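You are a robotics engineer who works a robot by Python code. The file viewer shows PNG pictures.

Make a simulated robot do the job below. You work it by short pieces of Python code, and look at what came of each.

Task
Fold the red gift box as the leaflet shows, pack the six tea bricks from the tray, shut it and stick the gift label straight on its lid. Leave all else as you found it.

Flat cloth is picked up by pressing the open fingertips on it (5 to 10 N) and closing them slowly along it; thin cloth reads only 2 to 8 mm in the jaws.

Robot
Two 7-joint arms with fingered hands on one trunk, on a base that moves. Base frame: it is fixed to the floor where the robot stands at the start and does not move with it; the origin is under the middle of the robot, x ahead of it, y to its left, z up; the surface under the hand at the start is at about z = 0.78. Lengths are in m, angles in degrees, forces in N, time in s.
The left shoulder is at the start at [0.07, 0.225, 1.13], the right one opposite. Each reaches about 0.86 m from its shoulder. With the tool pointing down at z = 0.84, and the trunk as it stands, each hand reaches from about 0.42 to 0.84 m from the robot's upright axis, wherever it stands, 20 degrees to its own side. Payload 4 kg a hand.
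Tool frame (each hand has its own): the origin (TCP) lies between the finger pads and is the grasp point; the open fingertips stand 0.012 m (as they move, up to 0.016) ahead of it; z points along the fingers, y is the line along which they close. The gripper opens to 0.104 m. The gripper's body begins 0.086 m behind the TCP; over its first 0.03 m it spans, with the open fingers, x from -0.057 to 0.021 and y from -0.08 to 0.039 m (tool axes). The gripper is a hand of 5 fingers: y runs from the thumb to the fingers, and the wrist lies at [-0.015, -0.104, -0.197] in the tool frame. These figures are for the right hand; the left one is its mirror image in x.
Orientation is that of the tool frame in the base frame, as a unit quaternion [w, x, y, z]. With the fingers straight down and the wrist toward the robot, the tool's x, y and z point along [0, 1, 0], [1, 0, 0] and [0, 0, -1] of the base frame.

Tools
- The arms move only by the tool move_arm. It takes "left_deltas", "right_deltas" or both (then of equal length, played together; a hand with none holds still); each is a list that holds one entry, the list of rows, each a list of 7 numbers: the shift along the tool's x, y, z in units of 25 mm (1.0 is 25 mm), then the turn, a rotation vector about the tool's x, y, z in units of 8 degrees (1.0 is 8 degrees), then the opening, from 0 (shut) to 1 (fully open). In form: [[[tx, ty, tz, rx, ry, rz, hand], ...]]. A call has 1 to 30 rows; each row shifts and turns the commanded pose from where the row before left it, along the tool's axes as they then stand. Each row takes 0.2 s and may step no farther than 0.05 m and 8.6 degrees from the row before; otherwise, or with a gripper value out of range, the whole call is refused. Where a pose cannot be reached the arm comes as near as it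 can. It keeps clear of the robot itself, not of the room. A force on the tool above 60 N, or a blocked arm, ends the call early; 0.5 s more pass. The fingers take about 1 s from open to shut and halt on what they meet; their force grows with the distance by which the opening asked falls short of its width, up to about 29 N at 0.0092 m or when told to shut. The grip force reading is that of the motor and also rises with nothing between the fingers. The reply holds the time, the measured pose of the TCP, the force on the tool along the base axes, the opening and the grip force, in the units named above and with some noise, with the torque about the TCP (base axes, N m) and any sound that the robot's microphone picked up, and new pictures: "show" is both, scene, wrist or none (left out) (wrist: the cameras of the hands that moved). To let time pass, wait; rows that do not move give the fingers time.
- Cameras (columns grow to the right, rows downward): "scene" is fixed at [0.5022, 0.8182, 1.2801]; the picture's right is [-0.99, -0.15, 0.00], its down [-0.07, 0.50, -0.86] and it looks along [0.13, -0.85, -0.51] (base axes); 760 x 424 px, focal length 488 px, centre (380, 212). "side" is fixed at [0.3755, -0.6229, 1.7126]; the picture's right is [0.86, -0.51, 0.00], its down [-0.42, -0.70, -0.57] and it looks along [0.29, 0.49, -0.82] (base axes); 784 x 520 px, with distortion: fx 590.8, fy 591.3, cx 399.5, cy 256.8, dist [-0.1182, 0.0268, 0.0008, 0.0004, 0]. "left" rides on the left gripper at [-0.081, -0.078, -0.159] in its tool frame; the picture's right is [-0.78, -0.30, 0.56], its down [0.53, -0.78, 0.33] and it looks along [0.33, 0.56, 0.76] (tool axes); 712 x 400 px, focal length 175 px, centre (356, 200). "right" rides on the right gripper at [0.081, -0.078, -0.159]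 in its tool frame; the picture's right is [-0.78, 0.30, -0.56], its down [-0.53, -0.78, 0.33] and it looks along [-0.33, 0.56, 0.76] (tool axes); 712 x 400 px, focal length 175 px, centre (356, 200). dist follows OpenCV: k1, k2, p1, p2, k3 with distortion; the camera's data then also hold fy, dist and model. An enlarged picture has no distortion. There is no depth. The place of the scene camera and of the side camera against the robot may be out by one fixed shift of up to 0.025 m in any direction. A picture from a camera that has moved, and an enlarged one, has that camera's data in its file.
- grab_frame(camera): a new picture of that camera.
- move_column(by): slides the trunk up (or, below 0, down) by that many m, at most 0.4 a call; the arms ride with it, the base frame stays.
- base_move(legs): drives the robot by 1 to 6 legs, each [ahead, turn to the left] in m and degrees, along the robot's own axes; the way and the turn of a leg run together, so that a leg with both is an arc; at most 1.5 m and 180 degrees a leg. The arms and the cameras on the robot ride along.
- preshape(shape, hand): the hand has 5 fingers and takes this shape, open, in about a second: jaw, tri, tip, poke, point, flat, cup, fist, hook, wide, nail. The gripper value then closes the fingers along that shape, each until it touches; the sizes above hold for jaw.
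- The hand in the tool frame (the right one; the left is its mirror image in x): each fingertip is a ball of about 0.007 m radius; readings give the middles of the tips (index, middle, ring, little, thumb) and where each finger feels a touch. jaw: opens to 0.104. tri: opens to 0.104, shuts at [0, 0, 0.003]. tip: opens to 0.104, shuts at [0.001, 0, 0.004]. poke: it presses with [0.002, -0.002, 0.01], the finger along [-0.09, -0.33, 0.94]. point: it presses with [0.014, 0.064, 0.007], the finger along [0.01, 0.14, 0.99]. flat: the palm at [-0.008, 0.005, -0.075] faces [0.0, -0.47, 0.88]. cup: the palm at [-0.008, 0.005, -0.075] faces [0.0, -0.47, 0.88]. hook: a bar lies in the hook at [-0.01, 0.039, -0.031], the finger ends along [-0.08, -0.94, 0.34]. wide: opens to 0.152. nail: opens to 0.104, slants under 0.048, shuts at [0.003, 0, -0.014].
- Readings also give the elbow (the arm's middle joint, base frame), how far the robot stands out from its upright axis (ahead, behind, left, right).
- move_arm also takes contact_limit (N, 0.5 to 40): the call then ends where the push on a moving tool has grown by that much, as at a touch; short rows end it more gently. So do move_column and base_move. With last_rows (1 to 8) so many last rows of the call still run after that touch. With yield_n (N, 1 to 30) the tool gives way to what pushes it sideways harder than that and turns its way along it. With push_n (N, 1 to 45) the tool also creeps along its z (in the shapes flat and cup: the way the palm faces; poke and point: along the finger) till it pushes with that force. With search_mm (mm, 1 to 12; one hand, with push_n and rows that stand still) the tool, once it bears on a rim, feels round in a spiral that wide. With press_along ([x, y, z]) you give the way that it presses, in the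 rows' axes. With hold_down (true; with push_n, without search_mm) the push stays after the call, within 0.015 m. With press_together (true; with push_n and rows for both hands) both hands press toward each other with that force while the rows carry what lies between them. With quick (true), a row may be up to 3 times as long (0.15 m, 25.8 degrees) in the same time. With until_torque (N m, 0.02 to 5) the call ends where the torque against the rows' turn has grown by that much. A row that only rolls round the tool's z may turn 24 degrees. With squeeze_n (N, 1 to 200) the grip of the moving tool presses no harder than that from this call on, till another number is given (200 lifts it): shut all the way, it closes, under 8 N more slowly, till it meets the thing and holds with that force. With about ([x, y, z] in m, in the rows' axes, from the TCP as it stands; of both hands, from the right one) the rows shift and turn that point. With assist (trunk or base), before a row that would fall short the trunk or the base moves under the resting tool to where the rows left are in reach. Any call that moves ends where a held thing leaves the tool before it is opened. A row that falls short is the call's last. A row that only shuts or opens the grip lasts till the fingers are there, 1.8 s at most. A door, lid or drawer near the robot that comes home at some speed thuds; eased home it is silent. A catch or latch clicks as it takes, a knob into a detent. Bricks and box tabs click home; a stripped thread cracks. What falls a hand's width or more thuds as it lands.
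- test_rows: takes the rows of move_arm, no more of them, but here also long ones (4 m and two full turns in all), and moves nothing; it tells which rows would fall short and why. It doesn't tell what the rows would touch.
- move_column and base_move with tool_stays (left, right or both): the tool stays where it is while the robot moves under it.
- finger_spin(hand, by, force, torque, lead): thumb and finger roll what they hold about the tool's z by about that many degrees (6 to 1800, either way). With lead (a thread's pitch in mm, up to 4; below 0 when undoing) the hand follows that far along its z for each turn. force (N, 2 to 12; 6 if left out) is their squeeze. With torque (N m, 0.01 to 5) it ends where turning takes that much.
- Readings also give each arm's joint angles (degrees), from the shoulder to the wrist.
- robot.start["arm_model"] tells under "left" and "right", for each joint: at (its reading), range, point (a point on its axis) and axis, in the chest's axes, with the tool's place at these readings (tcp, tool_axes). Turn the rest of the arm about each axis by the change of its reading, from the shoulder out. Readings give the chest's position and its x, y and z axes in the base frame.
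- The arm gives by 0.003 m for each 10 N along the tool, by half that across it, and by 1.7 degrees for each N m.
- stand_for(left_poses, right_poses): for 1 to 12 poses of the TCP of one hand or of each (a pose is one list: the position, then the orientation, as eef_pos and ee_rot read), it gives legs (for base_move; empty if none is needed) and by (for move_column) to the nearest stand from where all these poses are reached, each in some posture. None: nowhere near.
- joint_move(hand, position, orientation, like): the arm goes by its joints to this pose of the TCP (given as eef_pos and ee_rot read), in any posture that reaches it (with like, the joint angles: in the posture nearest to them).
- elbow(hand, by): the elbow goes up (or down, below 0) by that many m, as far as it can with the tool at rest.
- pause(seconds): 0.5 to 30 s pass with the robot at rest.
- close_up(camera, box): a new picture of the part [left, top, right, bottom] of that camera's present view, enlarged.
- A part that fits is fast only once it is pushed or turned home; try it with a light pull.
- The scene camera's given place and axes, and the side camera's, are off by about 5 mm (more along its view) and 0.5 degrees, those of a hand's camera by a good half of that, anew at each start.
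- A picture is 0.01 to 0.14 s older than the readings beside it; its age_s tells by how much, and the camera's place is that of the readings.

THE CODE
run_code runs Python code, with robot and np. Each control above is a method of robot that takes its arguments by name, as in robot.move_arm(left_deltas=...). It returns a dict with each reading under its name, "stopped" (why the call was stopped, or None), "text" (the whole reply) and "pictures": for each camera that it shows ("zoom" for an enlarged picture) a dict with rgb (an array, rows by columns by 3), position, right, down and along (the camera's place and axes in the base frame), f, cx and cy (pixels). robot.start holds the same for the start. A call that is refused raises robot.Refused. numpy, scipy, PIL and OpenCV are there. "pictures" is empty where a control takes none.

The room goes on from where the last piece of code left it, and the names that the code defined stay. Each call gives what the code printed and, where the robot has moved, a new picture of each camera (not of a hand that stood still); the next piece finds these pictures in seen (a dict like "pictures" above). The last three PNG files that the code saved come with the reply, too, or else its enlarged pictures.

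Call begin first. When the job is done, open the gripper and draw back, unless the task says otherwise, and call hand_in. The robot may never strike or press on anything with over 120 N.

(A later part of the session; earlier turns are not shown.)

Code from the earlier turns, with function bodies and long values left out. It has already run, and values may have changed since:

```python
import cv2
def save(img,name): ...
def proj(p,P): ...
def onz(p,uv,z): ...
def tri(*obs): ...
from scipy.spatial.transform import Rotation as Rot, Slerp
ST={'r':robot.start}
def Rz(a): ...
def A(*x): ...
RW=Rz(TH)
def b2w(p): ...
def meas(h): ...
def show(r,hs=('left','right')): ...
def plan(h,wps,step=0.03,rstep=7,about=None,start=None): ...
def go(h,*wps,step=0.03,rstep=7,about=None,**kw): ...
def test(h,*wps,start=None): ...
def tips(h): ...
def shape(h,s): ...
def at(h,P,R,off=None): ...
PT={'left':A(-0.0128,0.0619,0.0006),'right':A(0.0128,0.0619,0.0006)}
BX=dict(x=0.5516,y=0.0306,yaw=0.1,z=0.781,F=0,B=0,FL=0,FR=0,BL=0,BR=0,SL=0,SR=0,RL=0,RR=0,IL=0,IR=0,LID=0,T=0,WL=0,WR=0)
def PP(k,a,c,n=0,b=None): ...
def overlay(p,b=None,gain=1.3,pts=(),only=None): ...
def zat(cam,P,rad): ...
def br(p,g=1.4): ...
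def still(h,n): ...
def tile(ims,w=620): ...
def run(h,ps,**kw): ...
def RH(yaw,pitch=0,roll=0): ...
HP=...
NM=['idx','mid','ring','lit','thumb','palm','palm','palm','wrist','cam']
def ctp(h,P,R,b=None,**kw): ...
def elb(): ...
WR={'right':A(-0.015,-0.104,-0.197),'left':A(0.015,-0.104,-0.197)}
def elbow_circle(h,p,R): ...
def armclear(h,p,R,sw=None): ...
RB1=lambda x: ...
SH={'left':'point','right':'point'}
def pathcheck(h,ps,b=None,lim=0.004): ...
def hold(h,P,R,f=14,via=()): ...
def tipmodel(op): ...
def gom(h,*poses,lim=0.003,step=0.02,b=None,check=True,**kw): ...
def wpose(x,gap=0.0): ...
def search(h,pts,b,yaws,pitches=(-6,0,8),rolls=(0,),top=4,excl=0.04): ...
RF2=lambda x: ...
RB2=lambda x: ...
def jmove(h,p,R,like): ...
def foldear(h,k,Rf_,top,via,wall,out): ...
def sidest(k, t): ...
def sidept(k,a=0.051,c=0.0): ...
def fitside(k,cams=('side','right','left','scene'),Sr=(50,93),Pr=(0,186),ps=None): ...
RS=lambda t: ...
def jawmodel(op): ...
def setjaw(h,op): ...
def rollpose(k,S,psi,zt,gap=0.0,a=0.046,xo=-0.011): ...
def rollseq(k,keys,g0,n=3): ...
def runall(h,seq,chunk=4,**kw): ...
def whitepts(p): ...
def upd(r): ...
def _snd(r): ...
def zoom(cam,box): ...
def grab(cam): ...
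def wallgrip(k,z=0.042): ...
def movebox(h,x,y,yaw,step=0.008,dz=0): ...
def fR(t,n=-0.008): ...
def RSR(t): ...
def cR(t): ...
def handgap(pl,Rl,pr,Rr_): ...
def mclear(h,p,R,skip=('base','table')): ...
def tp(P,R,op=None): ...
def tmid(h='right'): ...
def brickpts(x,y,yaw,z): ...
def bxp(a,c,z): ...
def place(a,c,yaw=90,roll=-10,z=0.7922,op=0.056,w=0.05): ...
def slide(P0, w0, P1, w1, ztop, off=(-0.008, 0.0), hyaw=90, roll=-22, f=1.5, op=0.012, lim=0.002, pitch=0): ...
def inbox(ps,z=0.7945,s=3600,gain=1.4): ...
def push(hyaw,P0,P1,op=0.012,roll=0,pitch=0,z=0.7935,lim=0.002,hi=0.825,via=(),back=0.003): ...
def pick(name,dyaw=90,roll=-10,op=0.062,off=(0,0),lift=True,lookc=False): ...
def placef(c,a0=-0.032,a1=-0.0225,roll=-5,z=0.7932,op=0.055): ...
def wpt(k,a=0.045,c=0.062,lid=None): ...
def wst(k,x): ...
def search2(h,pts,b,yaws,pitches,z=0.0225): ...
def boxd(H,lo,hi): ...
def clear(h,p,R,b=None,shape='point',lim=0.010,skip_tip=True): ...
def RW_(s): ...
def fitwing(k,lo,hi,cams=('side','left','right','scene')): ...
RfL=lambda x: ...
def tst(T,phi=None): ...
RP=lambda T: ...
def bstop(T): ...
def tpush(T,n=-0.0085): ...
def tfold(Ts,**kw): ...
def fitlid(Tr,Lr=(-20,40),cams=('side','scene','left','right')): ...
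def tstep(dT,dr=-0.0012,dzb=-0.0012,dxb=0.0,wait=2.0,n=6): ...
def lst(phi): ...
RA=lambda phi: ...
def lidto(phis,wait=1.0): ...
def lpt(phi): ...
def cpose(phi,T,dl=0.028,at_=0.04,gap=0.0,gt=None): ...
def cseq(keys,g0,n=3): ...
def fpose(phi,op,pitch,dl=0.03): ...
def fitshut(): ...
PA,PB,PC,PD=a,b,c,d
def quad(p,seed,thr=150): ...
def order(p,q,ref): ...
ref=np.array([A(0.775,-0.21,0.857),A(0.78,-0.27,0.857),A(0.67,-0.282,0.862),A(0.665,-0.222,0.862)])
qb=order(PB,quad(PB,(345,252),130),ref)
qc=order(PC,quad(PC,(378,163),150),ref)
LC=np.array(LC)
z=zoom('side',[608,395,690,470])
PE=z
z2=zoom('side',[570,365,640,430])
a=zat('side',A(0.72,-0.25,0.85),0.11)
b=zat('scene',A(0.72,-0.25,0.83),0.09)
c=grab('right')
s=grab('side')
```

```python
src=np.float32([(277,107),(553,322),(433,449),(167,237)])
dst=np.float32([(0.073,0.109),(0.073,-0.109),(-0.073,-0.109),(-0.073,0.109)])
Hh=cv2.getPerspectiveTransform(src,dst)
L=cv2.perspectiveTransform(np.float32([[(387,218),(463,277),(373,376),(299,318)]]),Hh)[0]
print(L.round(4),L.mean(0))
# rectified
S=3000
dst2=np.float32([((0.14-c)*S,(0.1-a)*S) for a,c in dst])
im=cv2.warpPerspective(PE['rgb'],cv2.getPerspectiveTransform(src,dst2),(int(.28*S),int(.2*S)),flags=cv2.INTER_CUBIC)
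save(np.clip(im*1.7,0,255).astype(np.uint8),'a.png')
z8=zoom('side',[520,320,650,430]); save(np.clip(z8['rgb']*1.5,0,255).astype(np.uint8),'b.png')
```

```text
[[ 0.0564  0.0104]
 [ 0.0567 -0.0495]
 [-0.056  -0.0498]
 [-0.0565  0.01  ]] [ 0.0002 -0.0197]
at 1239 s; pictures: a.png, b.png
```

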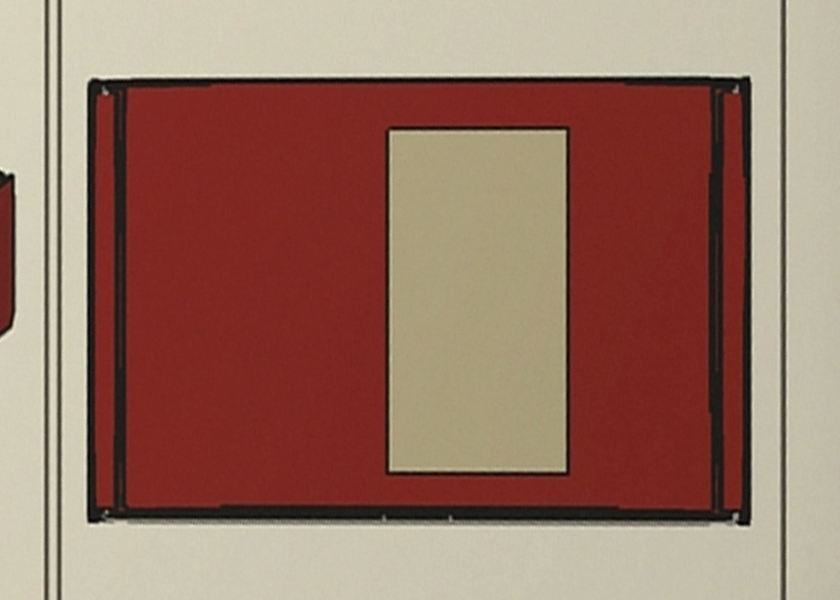

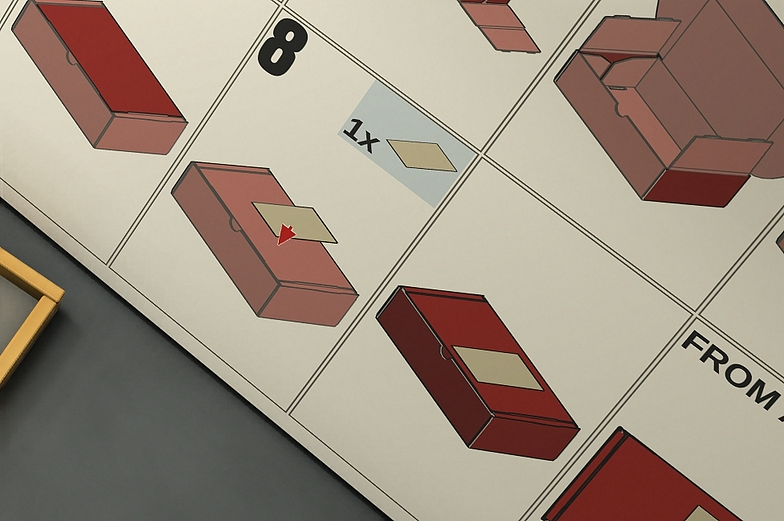

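```python
for h in ('right','left'):
    print(h,[ (j['range']) for j in robot.start['arm_model'][h]['joints']] if 'joints' in robot.start['arm_model'][h] else robot.start['arm_model'][h])
print(ST['r']['right_joint angles'],ST['r']['left_joint angles'])
G0=A(0.676,-0.2567,0.855)
def Rthumb(yaw,th): return RH(yaw,90-th)
def Rpalm(yaw,th): return RH(yaw,90-th)@Rz(180)
Gp=bxp(-0.047,-0.02,0.88); print(Gp)
for nm,P,R in (('thumb pick',G0,Rthumb(6.7,25)),('thumb place',Gp,Rthumb(7,22)),('palm pick',G0,Rpalm(6.7,0)),('palm place',Gp,Rpalm(7,20))):
    print(nm,R.round(2).tolist(),armclear('right',P,R))
    print(test('right',(P,R)))
```

```text
right {'at': [80.79, 30.21, -50.18, 94.71, 51.48, -102.44, 46.03], 'range': [[-66.0, 170.0], [-23.0, 147.0], [-147.0, 147.0], [2.0, 144.0], [-164.0, 164.0], [-115.0, 115.0], [-172.0, 172.0]], 'point': [[0.0698, -0.155, 0.0001], [0.0698, -0.225, 0.0001], [0.1542, -0.2749, -0.0136], [0.361, -0.3778, -0.0341], [0.4196, -0.317, 0.0216], [0.5065, -0.1689, 0.1439], [0.5396, -0.1689, 0.0999]], 'axis': [[0.0, -1.0, 0.0], [-0.1598, 0.0, -0.9872], [0.8531, -0.5032, -0.1381], [-0.1954, -0.5535, 0.8096], [0.4121, 0.7028, 0.5799], [0.5746, -0.6944, 0.4332], [0.6017, -0.0004, -0.7987]], 'slides': [False, False, False, False, False, False, False], 'tcp': [0.6109, -0.154, -0.0534], 'tool_axes': [[0.0004, 1.0, -0.0002], [1.0, -0.0004, -0.0001], [-0.0001, -0.0002, -1.0]]}
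left {'at': [62.39, 39.31, -24.32, 113.82, 50.45, -115.14, 37.22], 'range': [[-66.0, 170.0], [-23.0, 147.0], [-147.0, 147.0], [2.0, 144.0], [-164.0, 164.0], [-115.0, 115.0], [-172.0, 172.0]], 'point': [[0.0698, 0.155, 0.0001], [0.0698, 0.225, 0.0001], [0.1377, 0.2877, -0.0354], [0.3091, 0.4276, -0.1044], [0.3588, 0.3823, -0.0288], [0.4264, 0.267, 0.1342], [0.4594, 0.267, 0.0902]], 'axis': [[0.0, -1.0, 0.0], [0.4632, 0.0, 0.8862], [-0.6857, -0.6335, 0.3584], [0.3208, -0.7051, -0.6324], [-0.3207, 0.5474, -0.773], [-0.4829, -0.7965, -0.3637], [-0.6014, -0.0002, 0.799]], 'slides': [False, False, False, False, False, False, False], 'tcp': [0.5307, 0.252, -0.0631], 'tool_axes': [[-0.0004, 1.0, 0.0], [1.0, 0.0004, -0.0006], [-0.0006, 0.0, -1.0]]}
[28.6, 18.9, -54.4, 124.9, 2.7, -90.4, 46.1] [-7.4, 67.8, -7.7, 86.9, 134.2, -56.0, -90.5]
[ 0.445  -0.0439  0.88  ]
thumb pick [[-0.12, 0.42, 0.9], [0.99, 0.05, 0.11], [0.0, 0.91, -0.42]] {'elbow': array([ 0.182, -0.406,  0.938]), 'table': 0.019, 'reach': 0.554}
every row is in reach
right fingertips at the last pose, as now bent (base frame): [[0.734, -0.078, 0.886], [0.74, -0.093, 0.886], [0.743, -0.109, 0.888], [0.738, -0.127, 0.895], [0.705, -0.095, 0.817]]
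thumb place [[-0.12, 0.37, 0.92], [0.99, 0.05, 0.11], [0.0, 0.93, -0.37]] {'elbow': array([ 0.174, -0.383,  0.929]), 'table': 0.113, 'reach': 0.468}
every row is in reach
right fingertips at the last pose, as now bent (base frame): [[0.458, 0.075, 0.913], [0.464, 0.059, 0.913], [0.467, 0.043, 0.915], [0.462, 0.025, 0.921], [0.432, 0.059, 0.842]]
palm pick [[0.12, -0.0, 0.99], [-0.99, -0.0, 0.12], [0.0, -1.0, -0.0]] {'elbow': array([ 0.209, -0.418,  0.955]), 'table': 0.126, 'reach': 0.5}
every row is in reach
right fingertips at the last pose, as now bent (base frame): [[0.723, -0.094, 0.815], [0.717, -0.078, 0.815], [0.709, -0.064, 0.814], [0.692, -0.054, 0.814], [0.721, -0.089, 0.892]]
palm place [[0.12, -0.34, 0.93], [-0.99, -0.04, 0.11], [0.0, -0.94, -0.34]] {'elbow': array([ 0.24 , -0.339,  0.955]), 'table': 0.155, 'reach': 0.4}
every row is in reach
right fingertips at the last pose, as now bent (base frame): [[0.437, 0.054, 0.842], [0.431, 0.07, 0.842], [0.422, 0.084, 0.842], [0.405, 0.094, 0.846], [0.458, 0.069, 0.915]]
at 1239 s; pictures: scene, side
```

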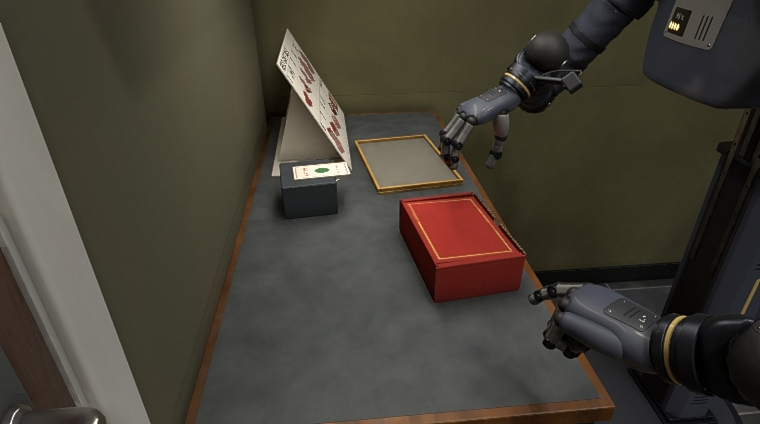

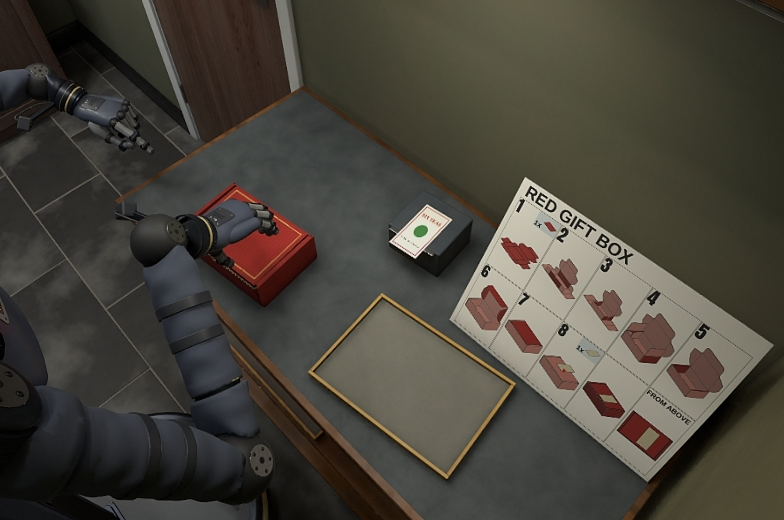

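```python
h='right'
W0=A(0.37,-0.30,1.01)
def byw(W,R): return (W-R@WR['right'],R)
wps=[(A(0.47,-0.14,0.98),RH(15,10)),byw(W0,Rthumb(6.7,35)),byw(W0,Rthumb(6.7,15)@Rz(60)),byw(W0,Rthumb(6.7,0)@Rz(120)),byw(W0,Rpalm(6.7,0))]
for w in wps: print(w[0].round(3),armclear(h,*w))
print(test(h,*wps))
print(pathcheck(h,plan(h,wps,0.008,4)))
```

```text
[ 0.47 -0.14  0.98] {'elbow': array([ 0.239, -0.418,  0.974]), 'table': 0.171, 'reach': 0.315}
[ 0.588 -0.259  0.982] {'elbow': array([ 0.117, -0.467,  0.944]), 'table': 0.172, 'reach': 0.38}
[ 0.585 -0.358  1.022] {'elbow': array([ 0.117, -0.467,  0.944]), 'table': 0.172, 'reach': 0.38}
[ 0.577 -0.374  0.971] {'elbow': array([ 0.117, -0.467,  0.944]), 'table': 0.172, 'reach': 0.38}
[ 0.567 -0.292  0.906] {'elbow': array([ 0.117, -0.467,  0.944]), 'table': 0.172, 'reach': 0.38}
every row is in reach
right fingertips at the last pose, as now bent (base frame): [[0.626, -0.154, 0.867], [0.62, -0.138, 0.867], [0.612, -0.124, 0.866], [0.594, -0.114, 0.865], [0.623, -0.149, 0.944]]
((1, None, None), 0.165)
at 1239 s; pictures: scene, side
```

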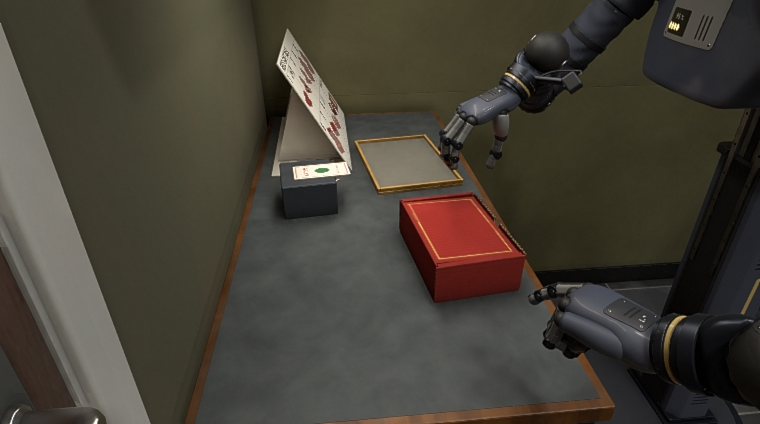

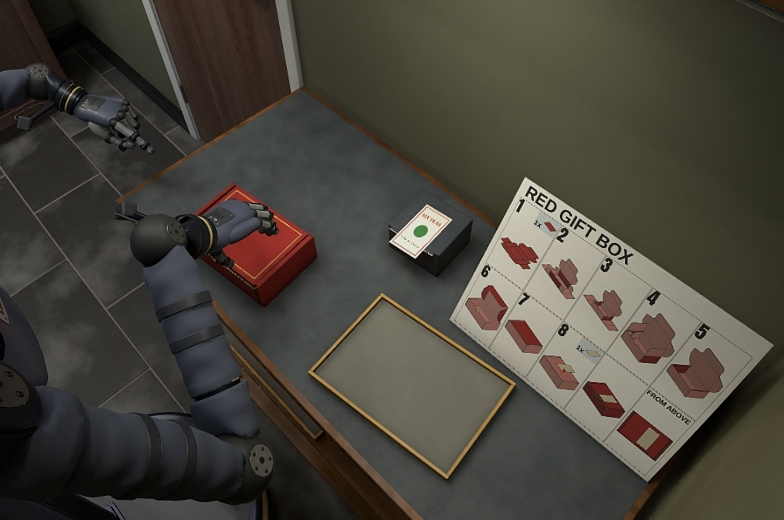

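```python
W0=A(0.38,-0.29,1.03)
wps=[(A(0.51,-0.14,0.96),RH(15,22)),byw(W0,Rthumb(6.7,35))]
gom(h,*wps,step=0.03); print(ST['r']['right_joint angles']); elb()
shape(h,'tri'); print(((tips(h)-meas(h)[0])@meas(h)[1]).round(4))
go(h,(None,None,0.03/0.104),quiet=True); run(h,still(h,3),quiet=True); print(((tips(h)-meas(h)[0])@meas(h)[1]).round(4)); 
setjaw(h,0.03)
for w in [byw(W0,Rthumb(6.7,15)@Rz(60)),byw(W0,Rthumb(6.7,0)@Rz(120)),byw(W0,Rpalm(6.7,0))]:
    r=gom(h,w,step=0.03); print(ST['r']['right_joint angles']); elb()
show(r,(h,))
```

```text
[14.2, 32.9, -33.8, 114.9, -36.5, -37.5, 67.6]
elbows [0.071 0.439 1.103] [ 0.148 -0.489  0.962]
[[ 0.0089  0.0587  0.0036]
 [-0.0094  0.0593  0.0039]
 [-0.0248 -0.0074 -0.0509]
 [-0.0353 -0.009  -0.0557]
 [ 0.0004 -0.0586  0.0021]]
[[ 0.0086  0.022   0.0034]
 [-0.0089  0.0216  0.0041]
 [-0.025  -0.007  -0.0558]
 [-0.0364 -0.0085 -0.0619]
 [ 0.     -0.0232  0.0025]]
[4.4, 12.1, -13.8, 115.1, -56.7, -47.3, 116.0]
elbows [0.069 0.439 1.101] [ 0.104 -0.377  0.91 ]
[3.3, 7.2, -10.0, 115.2, -36.6, -59.0, 156.7]
elbows [0.069 0.439 1.102] [ 0.1   -0.352  0.906]
[2.3, -4.7, -1.4, 115.0, 1.8, -65.0, 172.7]
elbows [0.073 0.439 1.103] [ 0.098 -0.288  0.902]
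t=1251.3 stopped=None
  r p=[ 0.578  -0.2838  0.9244] err=[ 0.6 -1.9 -1.6] 0.6deg F=[0.4 0.1 0.3] op=0.0303 gf=0.1
  | right joints allow a turn about the tool's z of: [20.0, -80.0]
  | stops so far: 1
at 1251 s; pictures: scene, right, side
```

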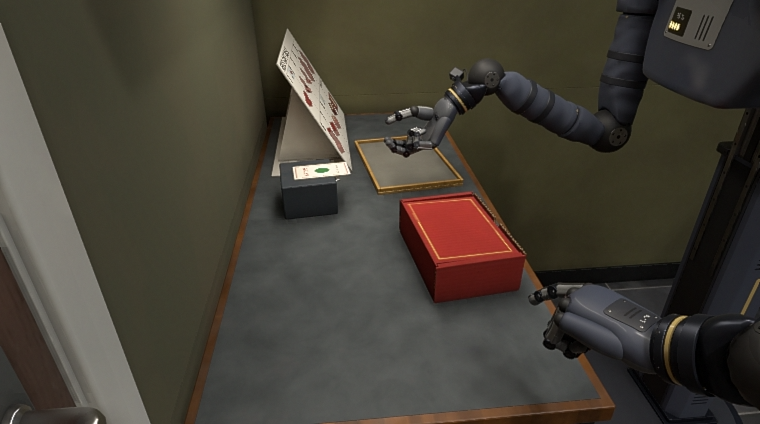

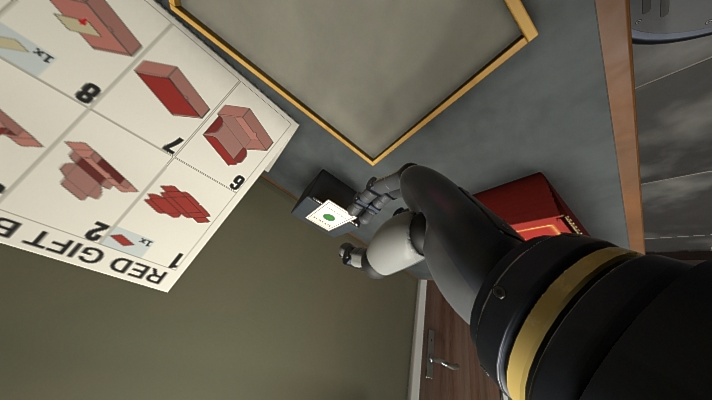

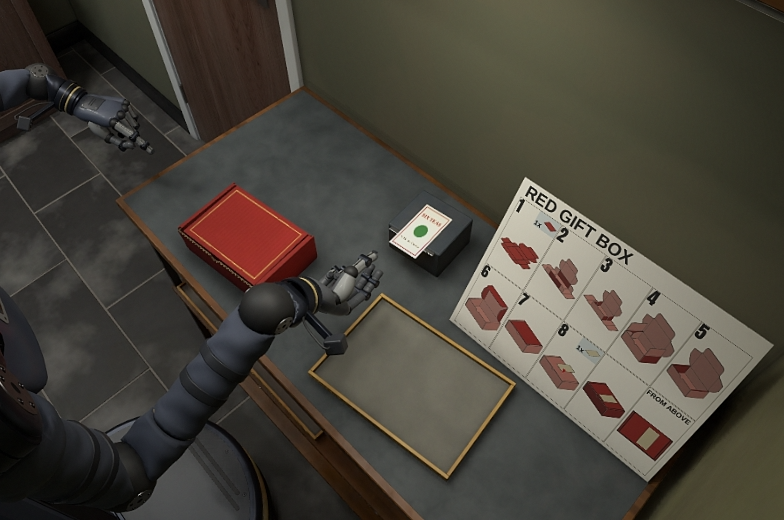

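```python
def trimodel(op):
    y=op/2+0.007
    ch=tipmodel(op)
    ch[0]=[(0.012,0.030,-0.083,0.011),(0.010,0.030+0.55*y,-0.040,0.009),(0.009,0.018+0.8*y,-0.014,0.008),(0.0086,y,0.004,0.007)]
    ch[1]=[(-0.010,0.032,-0.088,0.011),(-0.010,0.030+0.55*y,-0.042,0.009),(-0.009,0.018+0.8*y,-0.014,0.008),(-0.009,y,0.004,0.007)]
    return ch
HP['tri']=trimodel(0.03);SH[h]='tri'
ex=Rz(6.7)@A(1,0,0);ey=Rz(6.7)@A(0,1,0)
E0=A(0.666,-0.2577,0.855)   # middle of the label's front edge
Rp=Rpalm(6.7,0)
Pp=E0-0.045*ex+A(0,0,0.002)
print(test(h,(Pp,Rp),(E0+0.007*ex,Rp),(E0+0.007*ex+A(0,0,0.05),Rpalm(6.7,10)),(bxp(-0.047,-0.02,0.93),Rpalm(7,10)),(bxp(-0.047,-0.02,0.88),Rpalm(7,20)),(bxp(-0.09,-0.02,0.89),Rpalm(7,20))))
p1=zat('right',E0+0.05*ex,0.09)
r=gom(h,(Pp,Rp),step=0.02); run(h,still(h,2),quiet=True); show(ST['r'],(h,)); print(ST['r']['right_joint angles']); elb()
ps=[zat('side',E0+0.02*ex,0.09),zat('scene',E0+0.02*ex,0.07),zat('right',E0+0.03*ex,0.06)]
for p,n in zip(ps,'abc'): save(p['rgb'],n+'.png')
```

```text
right hand would fall short: row 3, 4, 5, 6, 7 (row 3: the arm would meet the robot's body; short by 0.017 m and 3.0 degrees; another posture of the arm reaches the last pose; with assist the robot looks for a place from which the rows are in reach)
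right fingertips at the last pose, as now bent (base frame): [[0.403, 0.038, 0.868], [0.396, 0.055, 0.868], [0.347, 0.054, 0.916], [0.339, 0.062, 0.919], [0.413, 0.051, 0.911]]
t=1253.2 stopped=None
  r p=[ 0.6214 -0.2634  0.8559] err=[ 0.1 -0.4 -1.1] 0.4deg F=[-0.3  0.2 -0.6] op=0.0303 gf=0.2
  | left_mean force: [0.09, 0.07, -0.1]
  | right_mean force: [-0.2, -0.2, 0.31]
  | right joints allow a turn about the tool's z of: [70.0, -20.0]
  | stops so far: 1
[6.1, -7.2, -1.1, 97.2, -0.1, -51.0, 171.7]
elbows [0.073 0.439 1.103] [ 0.118 -0.274  0.91 ]
at 1253 s; pictures: scene, right, side, a.png, b.png, c.png
```

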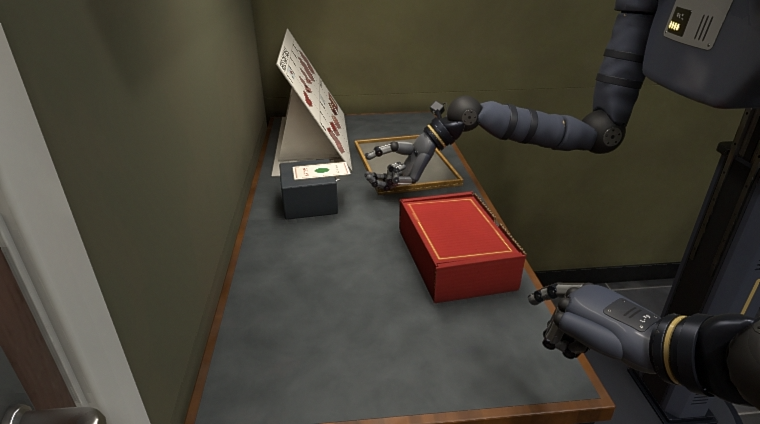

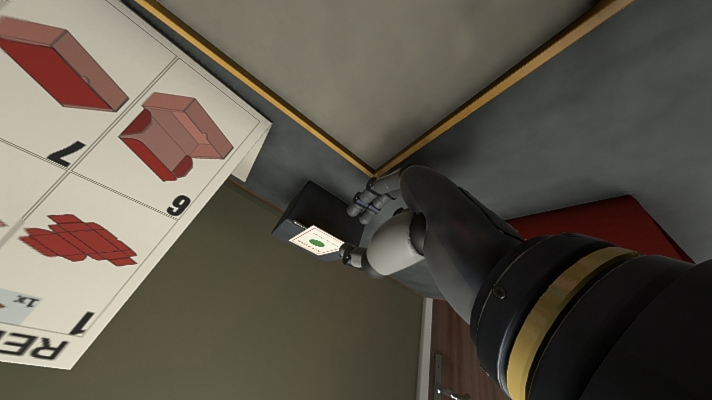

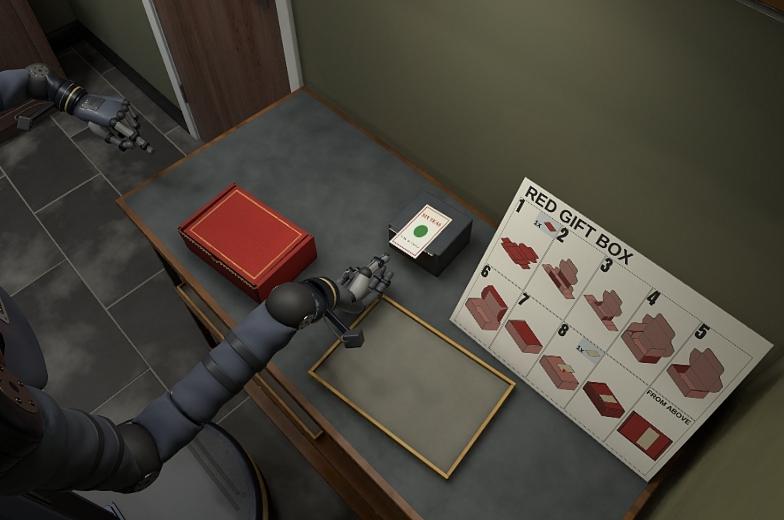

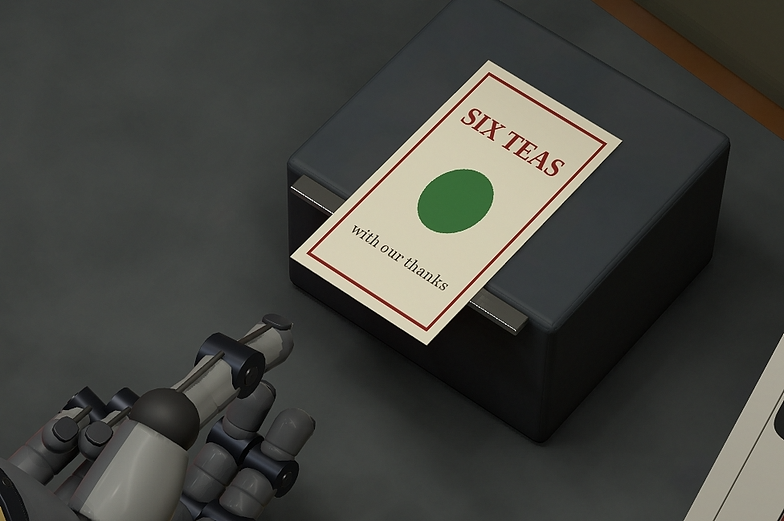

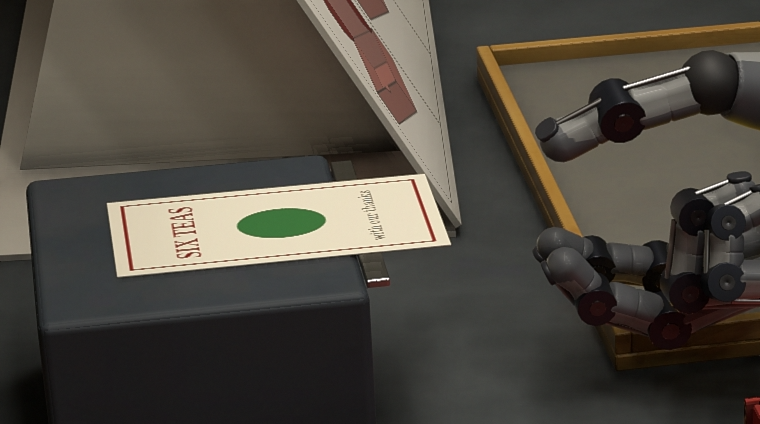

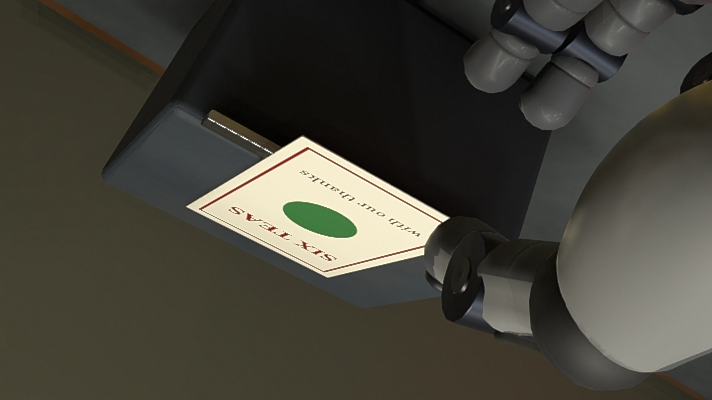

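```python
from scipy.optimize import least_squares
AM=robot.start['arm_model']
def FK(h,q):
    m=AM[h];R=np.eye(3);t=np.zeros(3);pts=[]
    for i in range(7):
        P=np.array(m['point'][i]);ax=np.array(m['axis'][i]);ax=ax/np.linalg.norm(ax)
        pts.append(R@P+t)
        Ri=Rot.from_rotvec(ax*np.radians(q[i]-m['at'][i])).as_matrix()
        t=t+R@(P-Ri@P);R=R@Ri
    p=R@np.array(m['tcp'])+t;Rt=R@np.array(m['tool_axes']).T
    C=np.array(ST['r']['chest axes']).T;c=np.array(ST['r']['chest position'])
    f=lambda v:b2w(c+C@v)
    return f(p),RW.T@C@Rt,np.array([f(v) for v in pts])
p,R,pts=FK(h,ST['r']['right_joint angles']);print(p,meas(h)[0],(R-meas(h)[1]).round(3),pts[3])
def IK(h,p,R,q0,sw):
    c,rho,dn,out,Wr,d=elbow_circle(h,p,R);E=c+rho*(dn*np.cos(np.radians(sw))+out*np.sin(np.radians(sw)))
    def f(q):
        pp,RR,pts=FK(h,q);return np.r_[(pp-p)*100,Rot.from_matrix(R.T@RR).as_rotvec()*20,(pts[3]-E)*5]
    s=least_squares(f,q0);return s.x,s.cost
poses={'pre':(Pp,Rp),'pick':(E0+0.007*ex,Rp),'lift':(E0+0.007*ex+A(0,0,0.06),Rpalm(6.7,5)),'over':(bxp(-0.047,-0.02,0.93),Rpalm(7,10)),'place':(bxp(-0.047,-0.02,0.88),Rpalm(7,20)),'back':(bxp(-0.09,-0.02,0.89),Rpalm(7,20))}
for k,(p,R) in poses.items():
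    for sw in (15,30,45,60):
        q,c=IK(h,p,R,[10,30,-30,100,140,50,10],sw);print(k,sw,q.round(0),round(c,4),FK(h,q)[2][3].round(3))
```

```text
[ 0.6206 -0.2626  0.8565] [ 0.6214 -0.2634  0.8559] [[ 0.001  0.001 -0.   ]
 [ 0.     0.     0.001]
 [ 0.    -0.     0.001]] [ 0.1172 -0.2727  0.9091]
pre 15 [  9.  10. -18.  97. 180.  51.  15.] 0.0 [ 0.131 -0.365  0.913]
pre 30 [ 13.  20. -29.  97. 180.  51.  30.] 0.0 [ 0.151 -0.417  0.931]
pre 45 [ 20.  29. -42.  97. 180.  51.  45.] 0.0 [ 0.178 -0.461  0.96 ]
pre 60 [ 30.  36. -58.  97. 180.  51.  60.] 0.0 [ 0.21  -0.494  0.998]
pick 15 [ 18.   8. -18.  85. 181.  48.  14.] 0.0 [ 0.179 -0.353  0.926]
pick 30 [ 22.  17. -30.  85. 182.  48.  28.] 0.0 [ 0.196 -0.4    0.943]
pick 45 [ 28.  25. -44.  85. 184.  47.  43.] 0.0 [ 0.218 -0.439  0.969]
pick 60 [ 37.  31. -59.  85. 184.  46.  57.] 0.0 [ 0.245 -0.468  1.004]
lift 15 [ 22.   8. -17.  93. 185.  65.  12.] 0.0 [ 0.205 -0.354  0.937]
lift 30 [ 27.  18. -29.  93. 189.  64.  25.] 0.0 [ 0.22  -0.405  0.957]
lift 45 [ 33.  26. -42.  93. 194.  62.  37.] 0.0 [ 0.24  -0.448  0.988]
lift 60 [ 43.  33. -57.  93. 198.  58.  49.] 0.0 [ 0.263 -0.481  1.029]
over 15 [ 15.   0. -60. 116. 159.  96.  48.] 0.0 [ 0.159 -0.299  0.917]
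over 30 [ 26.   6. -69. 116. 168. 100.  60.] 0.0 [ 0.216 -0.329  0.94 ]
over 45 [ 38.   9. -79. 116. 178. 101.  73.] 0.0 [ 0.269 -0.348  0.977]
over 60 [ 51.  10. -90. 116. 188. 101.  87.] 0.0 [ 0.317 -0.355  1.025]
place 15 [ 16.  -0. -57. 110. 168.  97.  48.] 0.0 [ 0.162 -0.298  0.918]
place 30 [ 26.   6. -67. 110. 178.  99.  60.] 0.0 [ 0.215 -0.328  0.94 ]
place 45 [ 38.   9. -78. 110. 188.  98.  73.] 0.0 [ 0.267 -0.349  0.975]
place 60 [ 50.  11. -89. 110. 197.  95.  86.] 0.0 [ 0.313 -0.356  1.021]
back 15 [ 14.   2. -62. 117. 166. 102.  51.] 0.0 [ 0.149 -0.309  0.914]
back 30 [ 25.   7. -72. 117. 176. 104.  64.] 0.0 [ 0.208 -0.336  0.937]
back 45 [ 37.  10. -82. 117. 187. 104.  78.] 0.0 [ 0.264 -0.352  0.973]
back 60 [ 50.  10. -93. 117. 197. 101.  91.] 0.0 [ 0.313 -0.355  1.021]
at 1253 s; pictures: none, as the robot has not moved
```

```python
ax=-WR['right']/np.linalg.norm(WR['right'])
P1,_=byw(W0,Rp)
gom(h,(Pp-0.03*ex,Rp),(P1,Rp),step=0.03)
wps=[(P1,Rp@Rot.from_rotvec(-ax*np.radians(f)).as_matrix()) for f in range(60,361,60)]
print(test(h,*wps)); print(pathcheck(h,plan(h,wps,0.008,6)))
for w in wps:
    r=gom(h,w,rstep=8); print(ST['r']['right_joint angles']); elb()
show(r,(h,))
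print(test(h,*poses.values()))
```

```text
every row is in reach
right fingertips at the last pose, as now bent (base frame): [[0.635, -0.145, 0.903], [0.628, -0.128, 0.903], [0.567, -0.134, 0.932], [0.557, -0.126, 0.933], [0.631, -0.137, 0.948]]
((1, None, None), 0.172)
[6.4, 18.1, -18.6, 115.0, -6.6, -66.4, 145.0]
elbows [0.069 0.443 1.105] [ 0.116 -0.413  0.92 ]
[16.0, 35.2, -36.4, 115.2, -13.5, -64.9, 112.0]
elbows [0.07  0.44  1.104] [ 0.152 -0.496  0.97 ]
[30.0, 45.5, -56.1, 114.9, -17.5, -59.7, 72.2]
elbows [0.071 0.44  1.104] [ 0.193 -0.54   1.025]
[46.7, 50.5, -76.9, 115.1, -14.0, -53.8, 25.4]
elbows [0.069 0.442 1.103] [ 0.229 -0.558  1.083]
[64.4, 50.8, -98.4, 115.3, -4.3, -52.3, -26.5]
elbows [0.069 0.442 1.103] [ 0.263 -0.56   1.133]
[81.6, 46.7, -119.9, 115.1, 4.7, -57.2, -76.0]
elbows [0.069 0.442 1.103] [ 0.298 -0.544  1.187]
t=1266.8 stopped=None
  r p=[ 0.579  -0.2828  0.9242] err=[ 1.6 -0.9 -1.8] 0.3deg F=[-0.2 -0.9  1.2] op=0.0303 gf=0.0
  | right joints allow a turn about the tool's z of: [220.0, -90.0]
  | stops so far: 1
every row is in reach
right fingertips at the last pose, as now bent (base frame): [[0.403, 0.038, 0.868], [0.396, 0.055, 0.868], [0.347, 0.053, 0.916], [0.339, 0.062, 0.919], [0.413, 0.051, 0.911]]
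at 1267 s; pictures: scene, right, side
```

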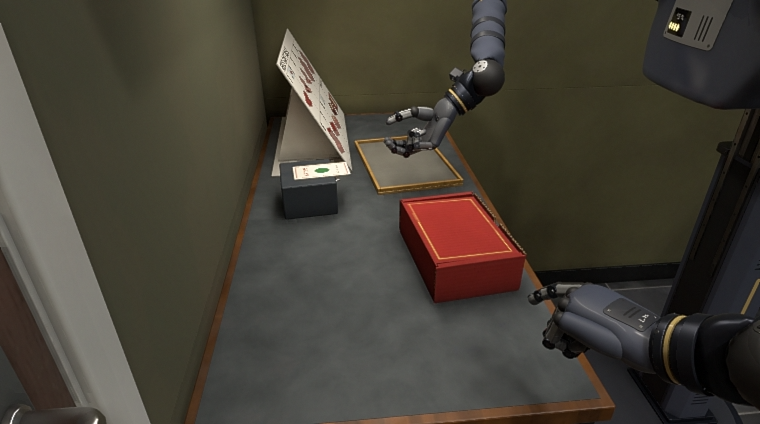

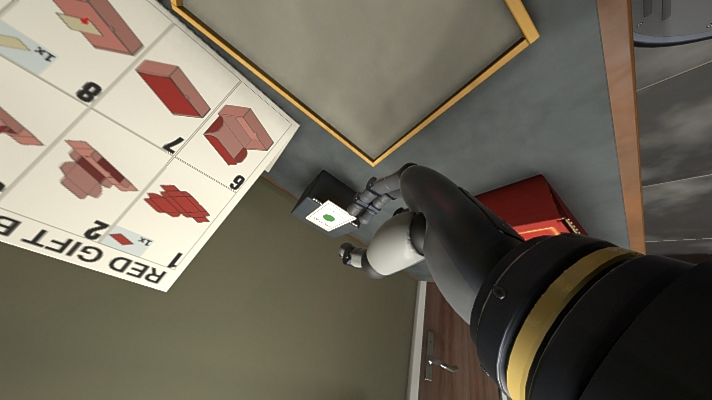

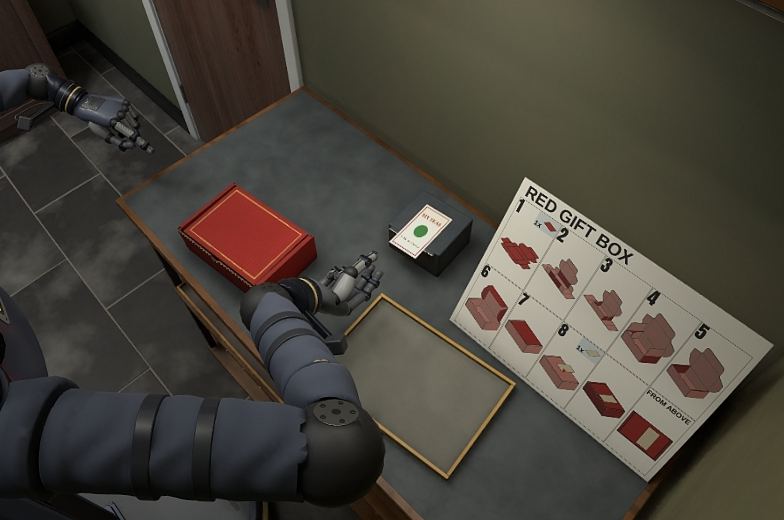

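```python
qs=quad(ps[0],(455,200),140);qc=quad(ps[1],(280,222),170);print(qs.round(1),qc.round(1))
def order(p,q):
    C0=[A(0.7761,-0.2152,0.855),A(0.7832,-0.274,0.855),A(0.6697,-0.287,0.855),A(0.6626,-0.2284,0.855)]
    return np.array([q[np.argmin(np.linalg.norm(q-proj(p,c)[0],axis=1))] for c in C0])
qs=order(ps[0],qs);qc=order(ps[1],qc)
qr={0:(327,277.5),1:(186.5,208),2:(303,136)}
LC=[]
for i in range(4):
    P,e=tri((ps[0],qs[i]),(ps[1],qc[i]));LC.append(P);print(i,P.round(4),e, end=' | ')
    if i in qr: print(tri((ps[0],qs[i]),(ps[1],qc[i]),(ps[2],qr[i]))[0].round(4),tri((ps[0],qs[i]),(ps[2],qr[i]))[0].round(4),onz(ps[2],qr[i],0.855).round(4))
    else: print()
# fingertips at the time of the pictures
Tt=A(0.6214,-0.2634,0.8559)+np.array([[0.0086,0.022,0.0034],[-0.0089,0.0216,0.0041],[0,-0.0232,0.0025]])@Rp.T
ims=[]
for p in ps:
    im=p['rgb'].copy()
    for t in Tt:
        u,v=proj(p,t)[0];d=(t-p['position'])@p['along'];cv2.circle(im,(int(round(u)),int(round(v))),int(round(0.007*p['f']/d)),(0,255,0),1)
    ims.append(im)
for im,n in zip(ims,'abc'): save(im,n+'.png')
```

```text
[[488.   60.2]
 [621.1 140.5]
 [426.1 344.4]
 [290.2 256. ]] [[449.8 243.6]
 [117.5 275.6]
 [107.4 203.3]
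 [423.9 174. ]]
0 [ 0.7761 -0.2153  0.8551] [3.2214457947716945e-05, 3.221445794750039e-05] | [ 0.776  -0.2154  0.8562] [ 0.7741 -0.2169  0.8581] [ 0.7863 -0.211   0.855 ]
1 [ 0.783  -0.2744  0.8548] [7.591547955298301e-05, 7.591547955295509e-05] | [ 0.7829 -0.2747  0.8561] [ 0.7807 -0.276   0.8584] [ 0.7947 -0.272   0.855 ]
2 [ 0.6701 -0.2876  0.8546] [0.0002110022905904334, 0.0002110022905903113] | [ 0.6702 -0.2881  0.8552] [ 0.6687 -0.289   0.8569] [ 0.6733 -0.2876  0.855 ]
3 [ 0.6632 -0.2284  0.8549] [0.0003145852627314816, 0.00031458526273191146] |
at 1267 s; pictures: a.png, b.png, c.png
```

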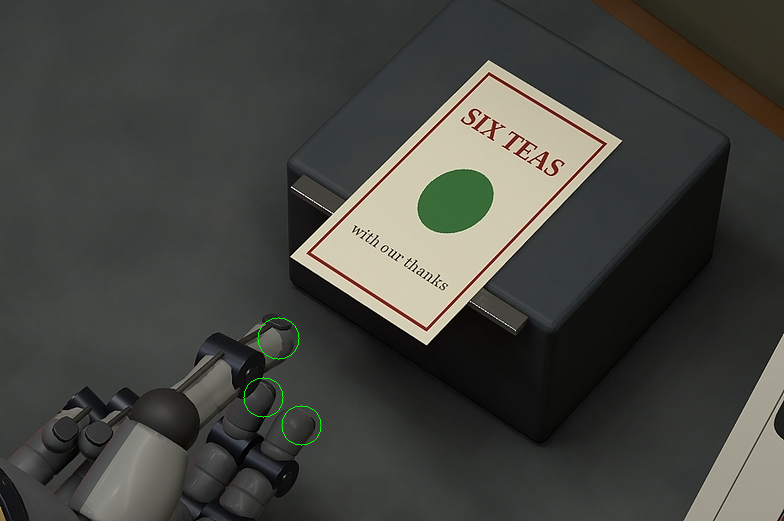

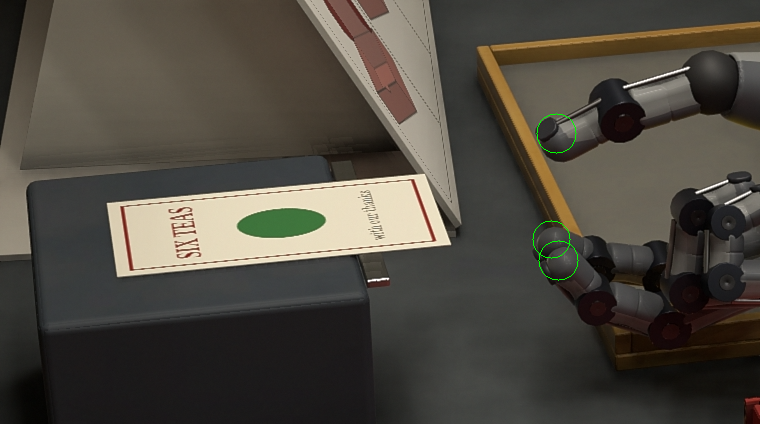

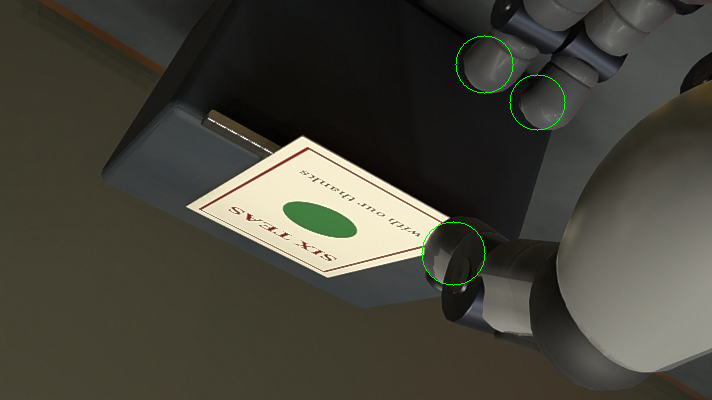

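```python
E1=(LC[2]+LC[3])/2; print(E1, np.degrees(np.arctan2(*((LC[0]+LC[1]-LC[2]-LC[3])[[1,0]]))), np.linalg.norm(LC[0]-LC[3]),np.linalg.norm(LC[0]-LC[1]))
P,e=tri((ps[0],(290.5,187)),(ps[1],(388,279)));print(P,e,(P-E1)@ex,(P-E1)@ey)
P,e=tri((ps[0],(303,175)),(ps[1],(366,281)));print(P,e,(P-E1)@ex,(P-E1)@ey)
print(PT)
```

```text
[ 0.6666 -0.258   0.8547] 6.6389195071167615 0.11364569385005506 0.059512687975227165
[ 0.6851 -0.2059  0.8536] [0.0002626471997755488, 0.0002626471997757323] 0.02436937090371457 0.04955588333045116
[ 0.6923 -0.2051  0.8536] [0.0004885096327735561, 0.0004885096327736239] 0.03162638417791451 0.04951410766522768
{'left': array([-0.0128,  0.0619,  0.0006]), 'right': array([0.0128, 0.0619, 0.0006])}
at 1267 s; pictures: none, as the robot has not moved
```

```python
pp=fitshut(); print({k:round(BX[k],4) for k in ('x','y','yaw','LID','F','B')})
for a in (-0.07,-0.0568,0,0.0568,0.07): pass
for s_ in (0,0.015,0.07,0.13,0.14): 
    P=PP('LID',s_,-0.02,0.001); print(s_,P.round(4),(Rz(-BX['yaw'])@(P-A(BX['x'],BX['y'],0))).round(4))
for yaw,pt_ in ((-80,20),(-70,20),(-60,20),(-90,25)):
    R=RH(yaw,pt_);P=bxp(0.048,-0.02,0.86);p=at('left',P,R,PT['left'])
    print(yaw,pt_,armclear('left',p,R),round(handgap(p,R,*poses['place']),3),ctp('left',P,R,lim=0.03))
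    print(test('left',(at('left',P+A(0,0.05,0.05),R,PT['left']),R),(p,R),(at('left',bxp(-0.05,-0.045,0.85),R,PT['left']),R)).split('\n')[0])
save(tile([overlay(p) for p in pp]) if True else 0,'a.png')
```

```text
{'x': 0.4889, 'y': -0.0182, 'yaw': 7.0, 'LID': 91.2, 'F': 89.1, 'B': 91.0}
{'x': 0.4889, 'y': -0.0182, 'yaw': 7.0105, 'LID': 91.2451, 'F': 89.0899, 'B': 91.024}
0 [ 0.5613 -0.0295  0.8488] [ 0.0704 -0.02    0.8488]
0.015 [ 0.5464 -0.0313  0.8482] [ 0.0554 -0.02    0.8482]
0.07 [ 0.4918 -0.038   0.846 ] [ 0.0005 -0.02    0.846 ]
0.13 [ 0.4323 -0.0453  0.8436] [-0.0595 -0.02    0.8436]
0.14 [ 0.4224 -0.0466  0.8432] [-0.0695 -0.02    0.8432]
-80 20 {'elbow': array([0.279, 0.346, 1.094]), 'table': 0.164, 'reach': 0.525} 0.069 {'B:mid': 15.5, 'RL:thumb': 29.9, 'IL:thumb': 29.9, 'LID:idx': 9.5, 'WL:thumb': 28.1}
every row is in reach
-70 20 {'elbow': array([0.257, 0.365, 1.092]), 'table': 0.164, 'reach': 0.49} 0.066 {'B:ring': 17.2, 'LID:idx': 9.5, 'WL:thumb': 29.8}
every row is in reach
-60 20 {'elbow': array([0.24 , 0.377, 1.091]), 'table': 0.164, 'reach': 0.457} 0.061 {'B:idx': 21.0, 'LID:idx': 9.5}
every row is in reach
-90 25 {'elbow': array([0.303, 0.313, 1.087]), 'table': 0.144, 'reach': 0.57} 0.073 {'B:mid': 10.7, 'BL:thumb': 25.5, 'SL:thumb': 25.2, 'RL:thumb': 21.5, 'IL:thumb': 21.5, 'LID:thumb': 3.7, 'WL:thumb': 18.7}
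every row is in reach
at 1267 s; pictures: scene, side, a.png
```

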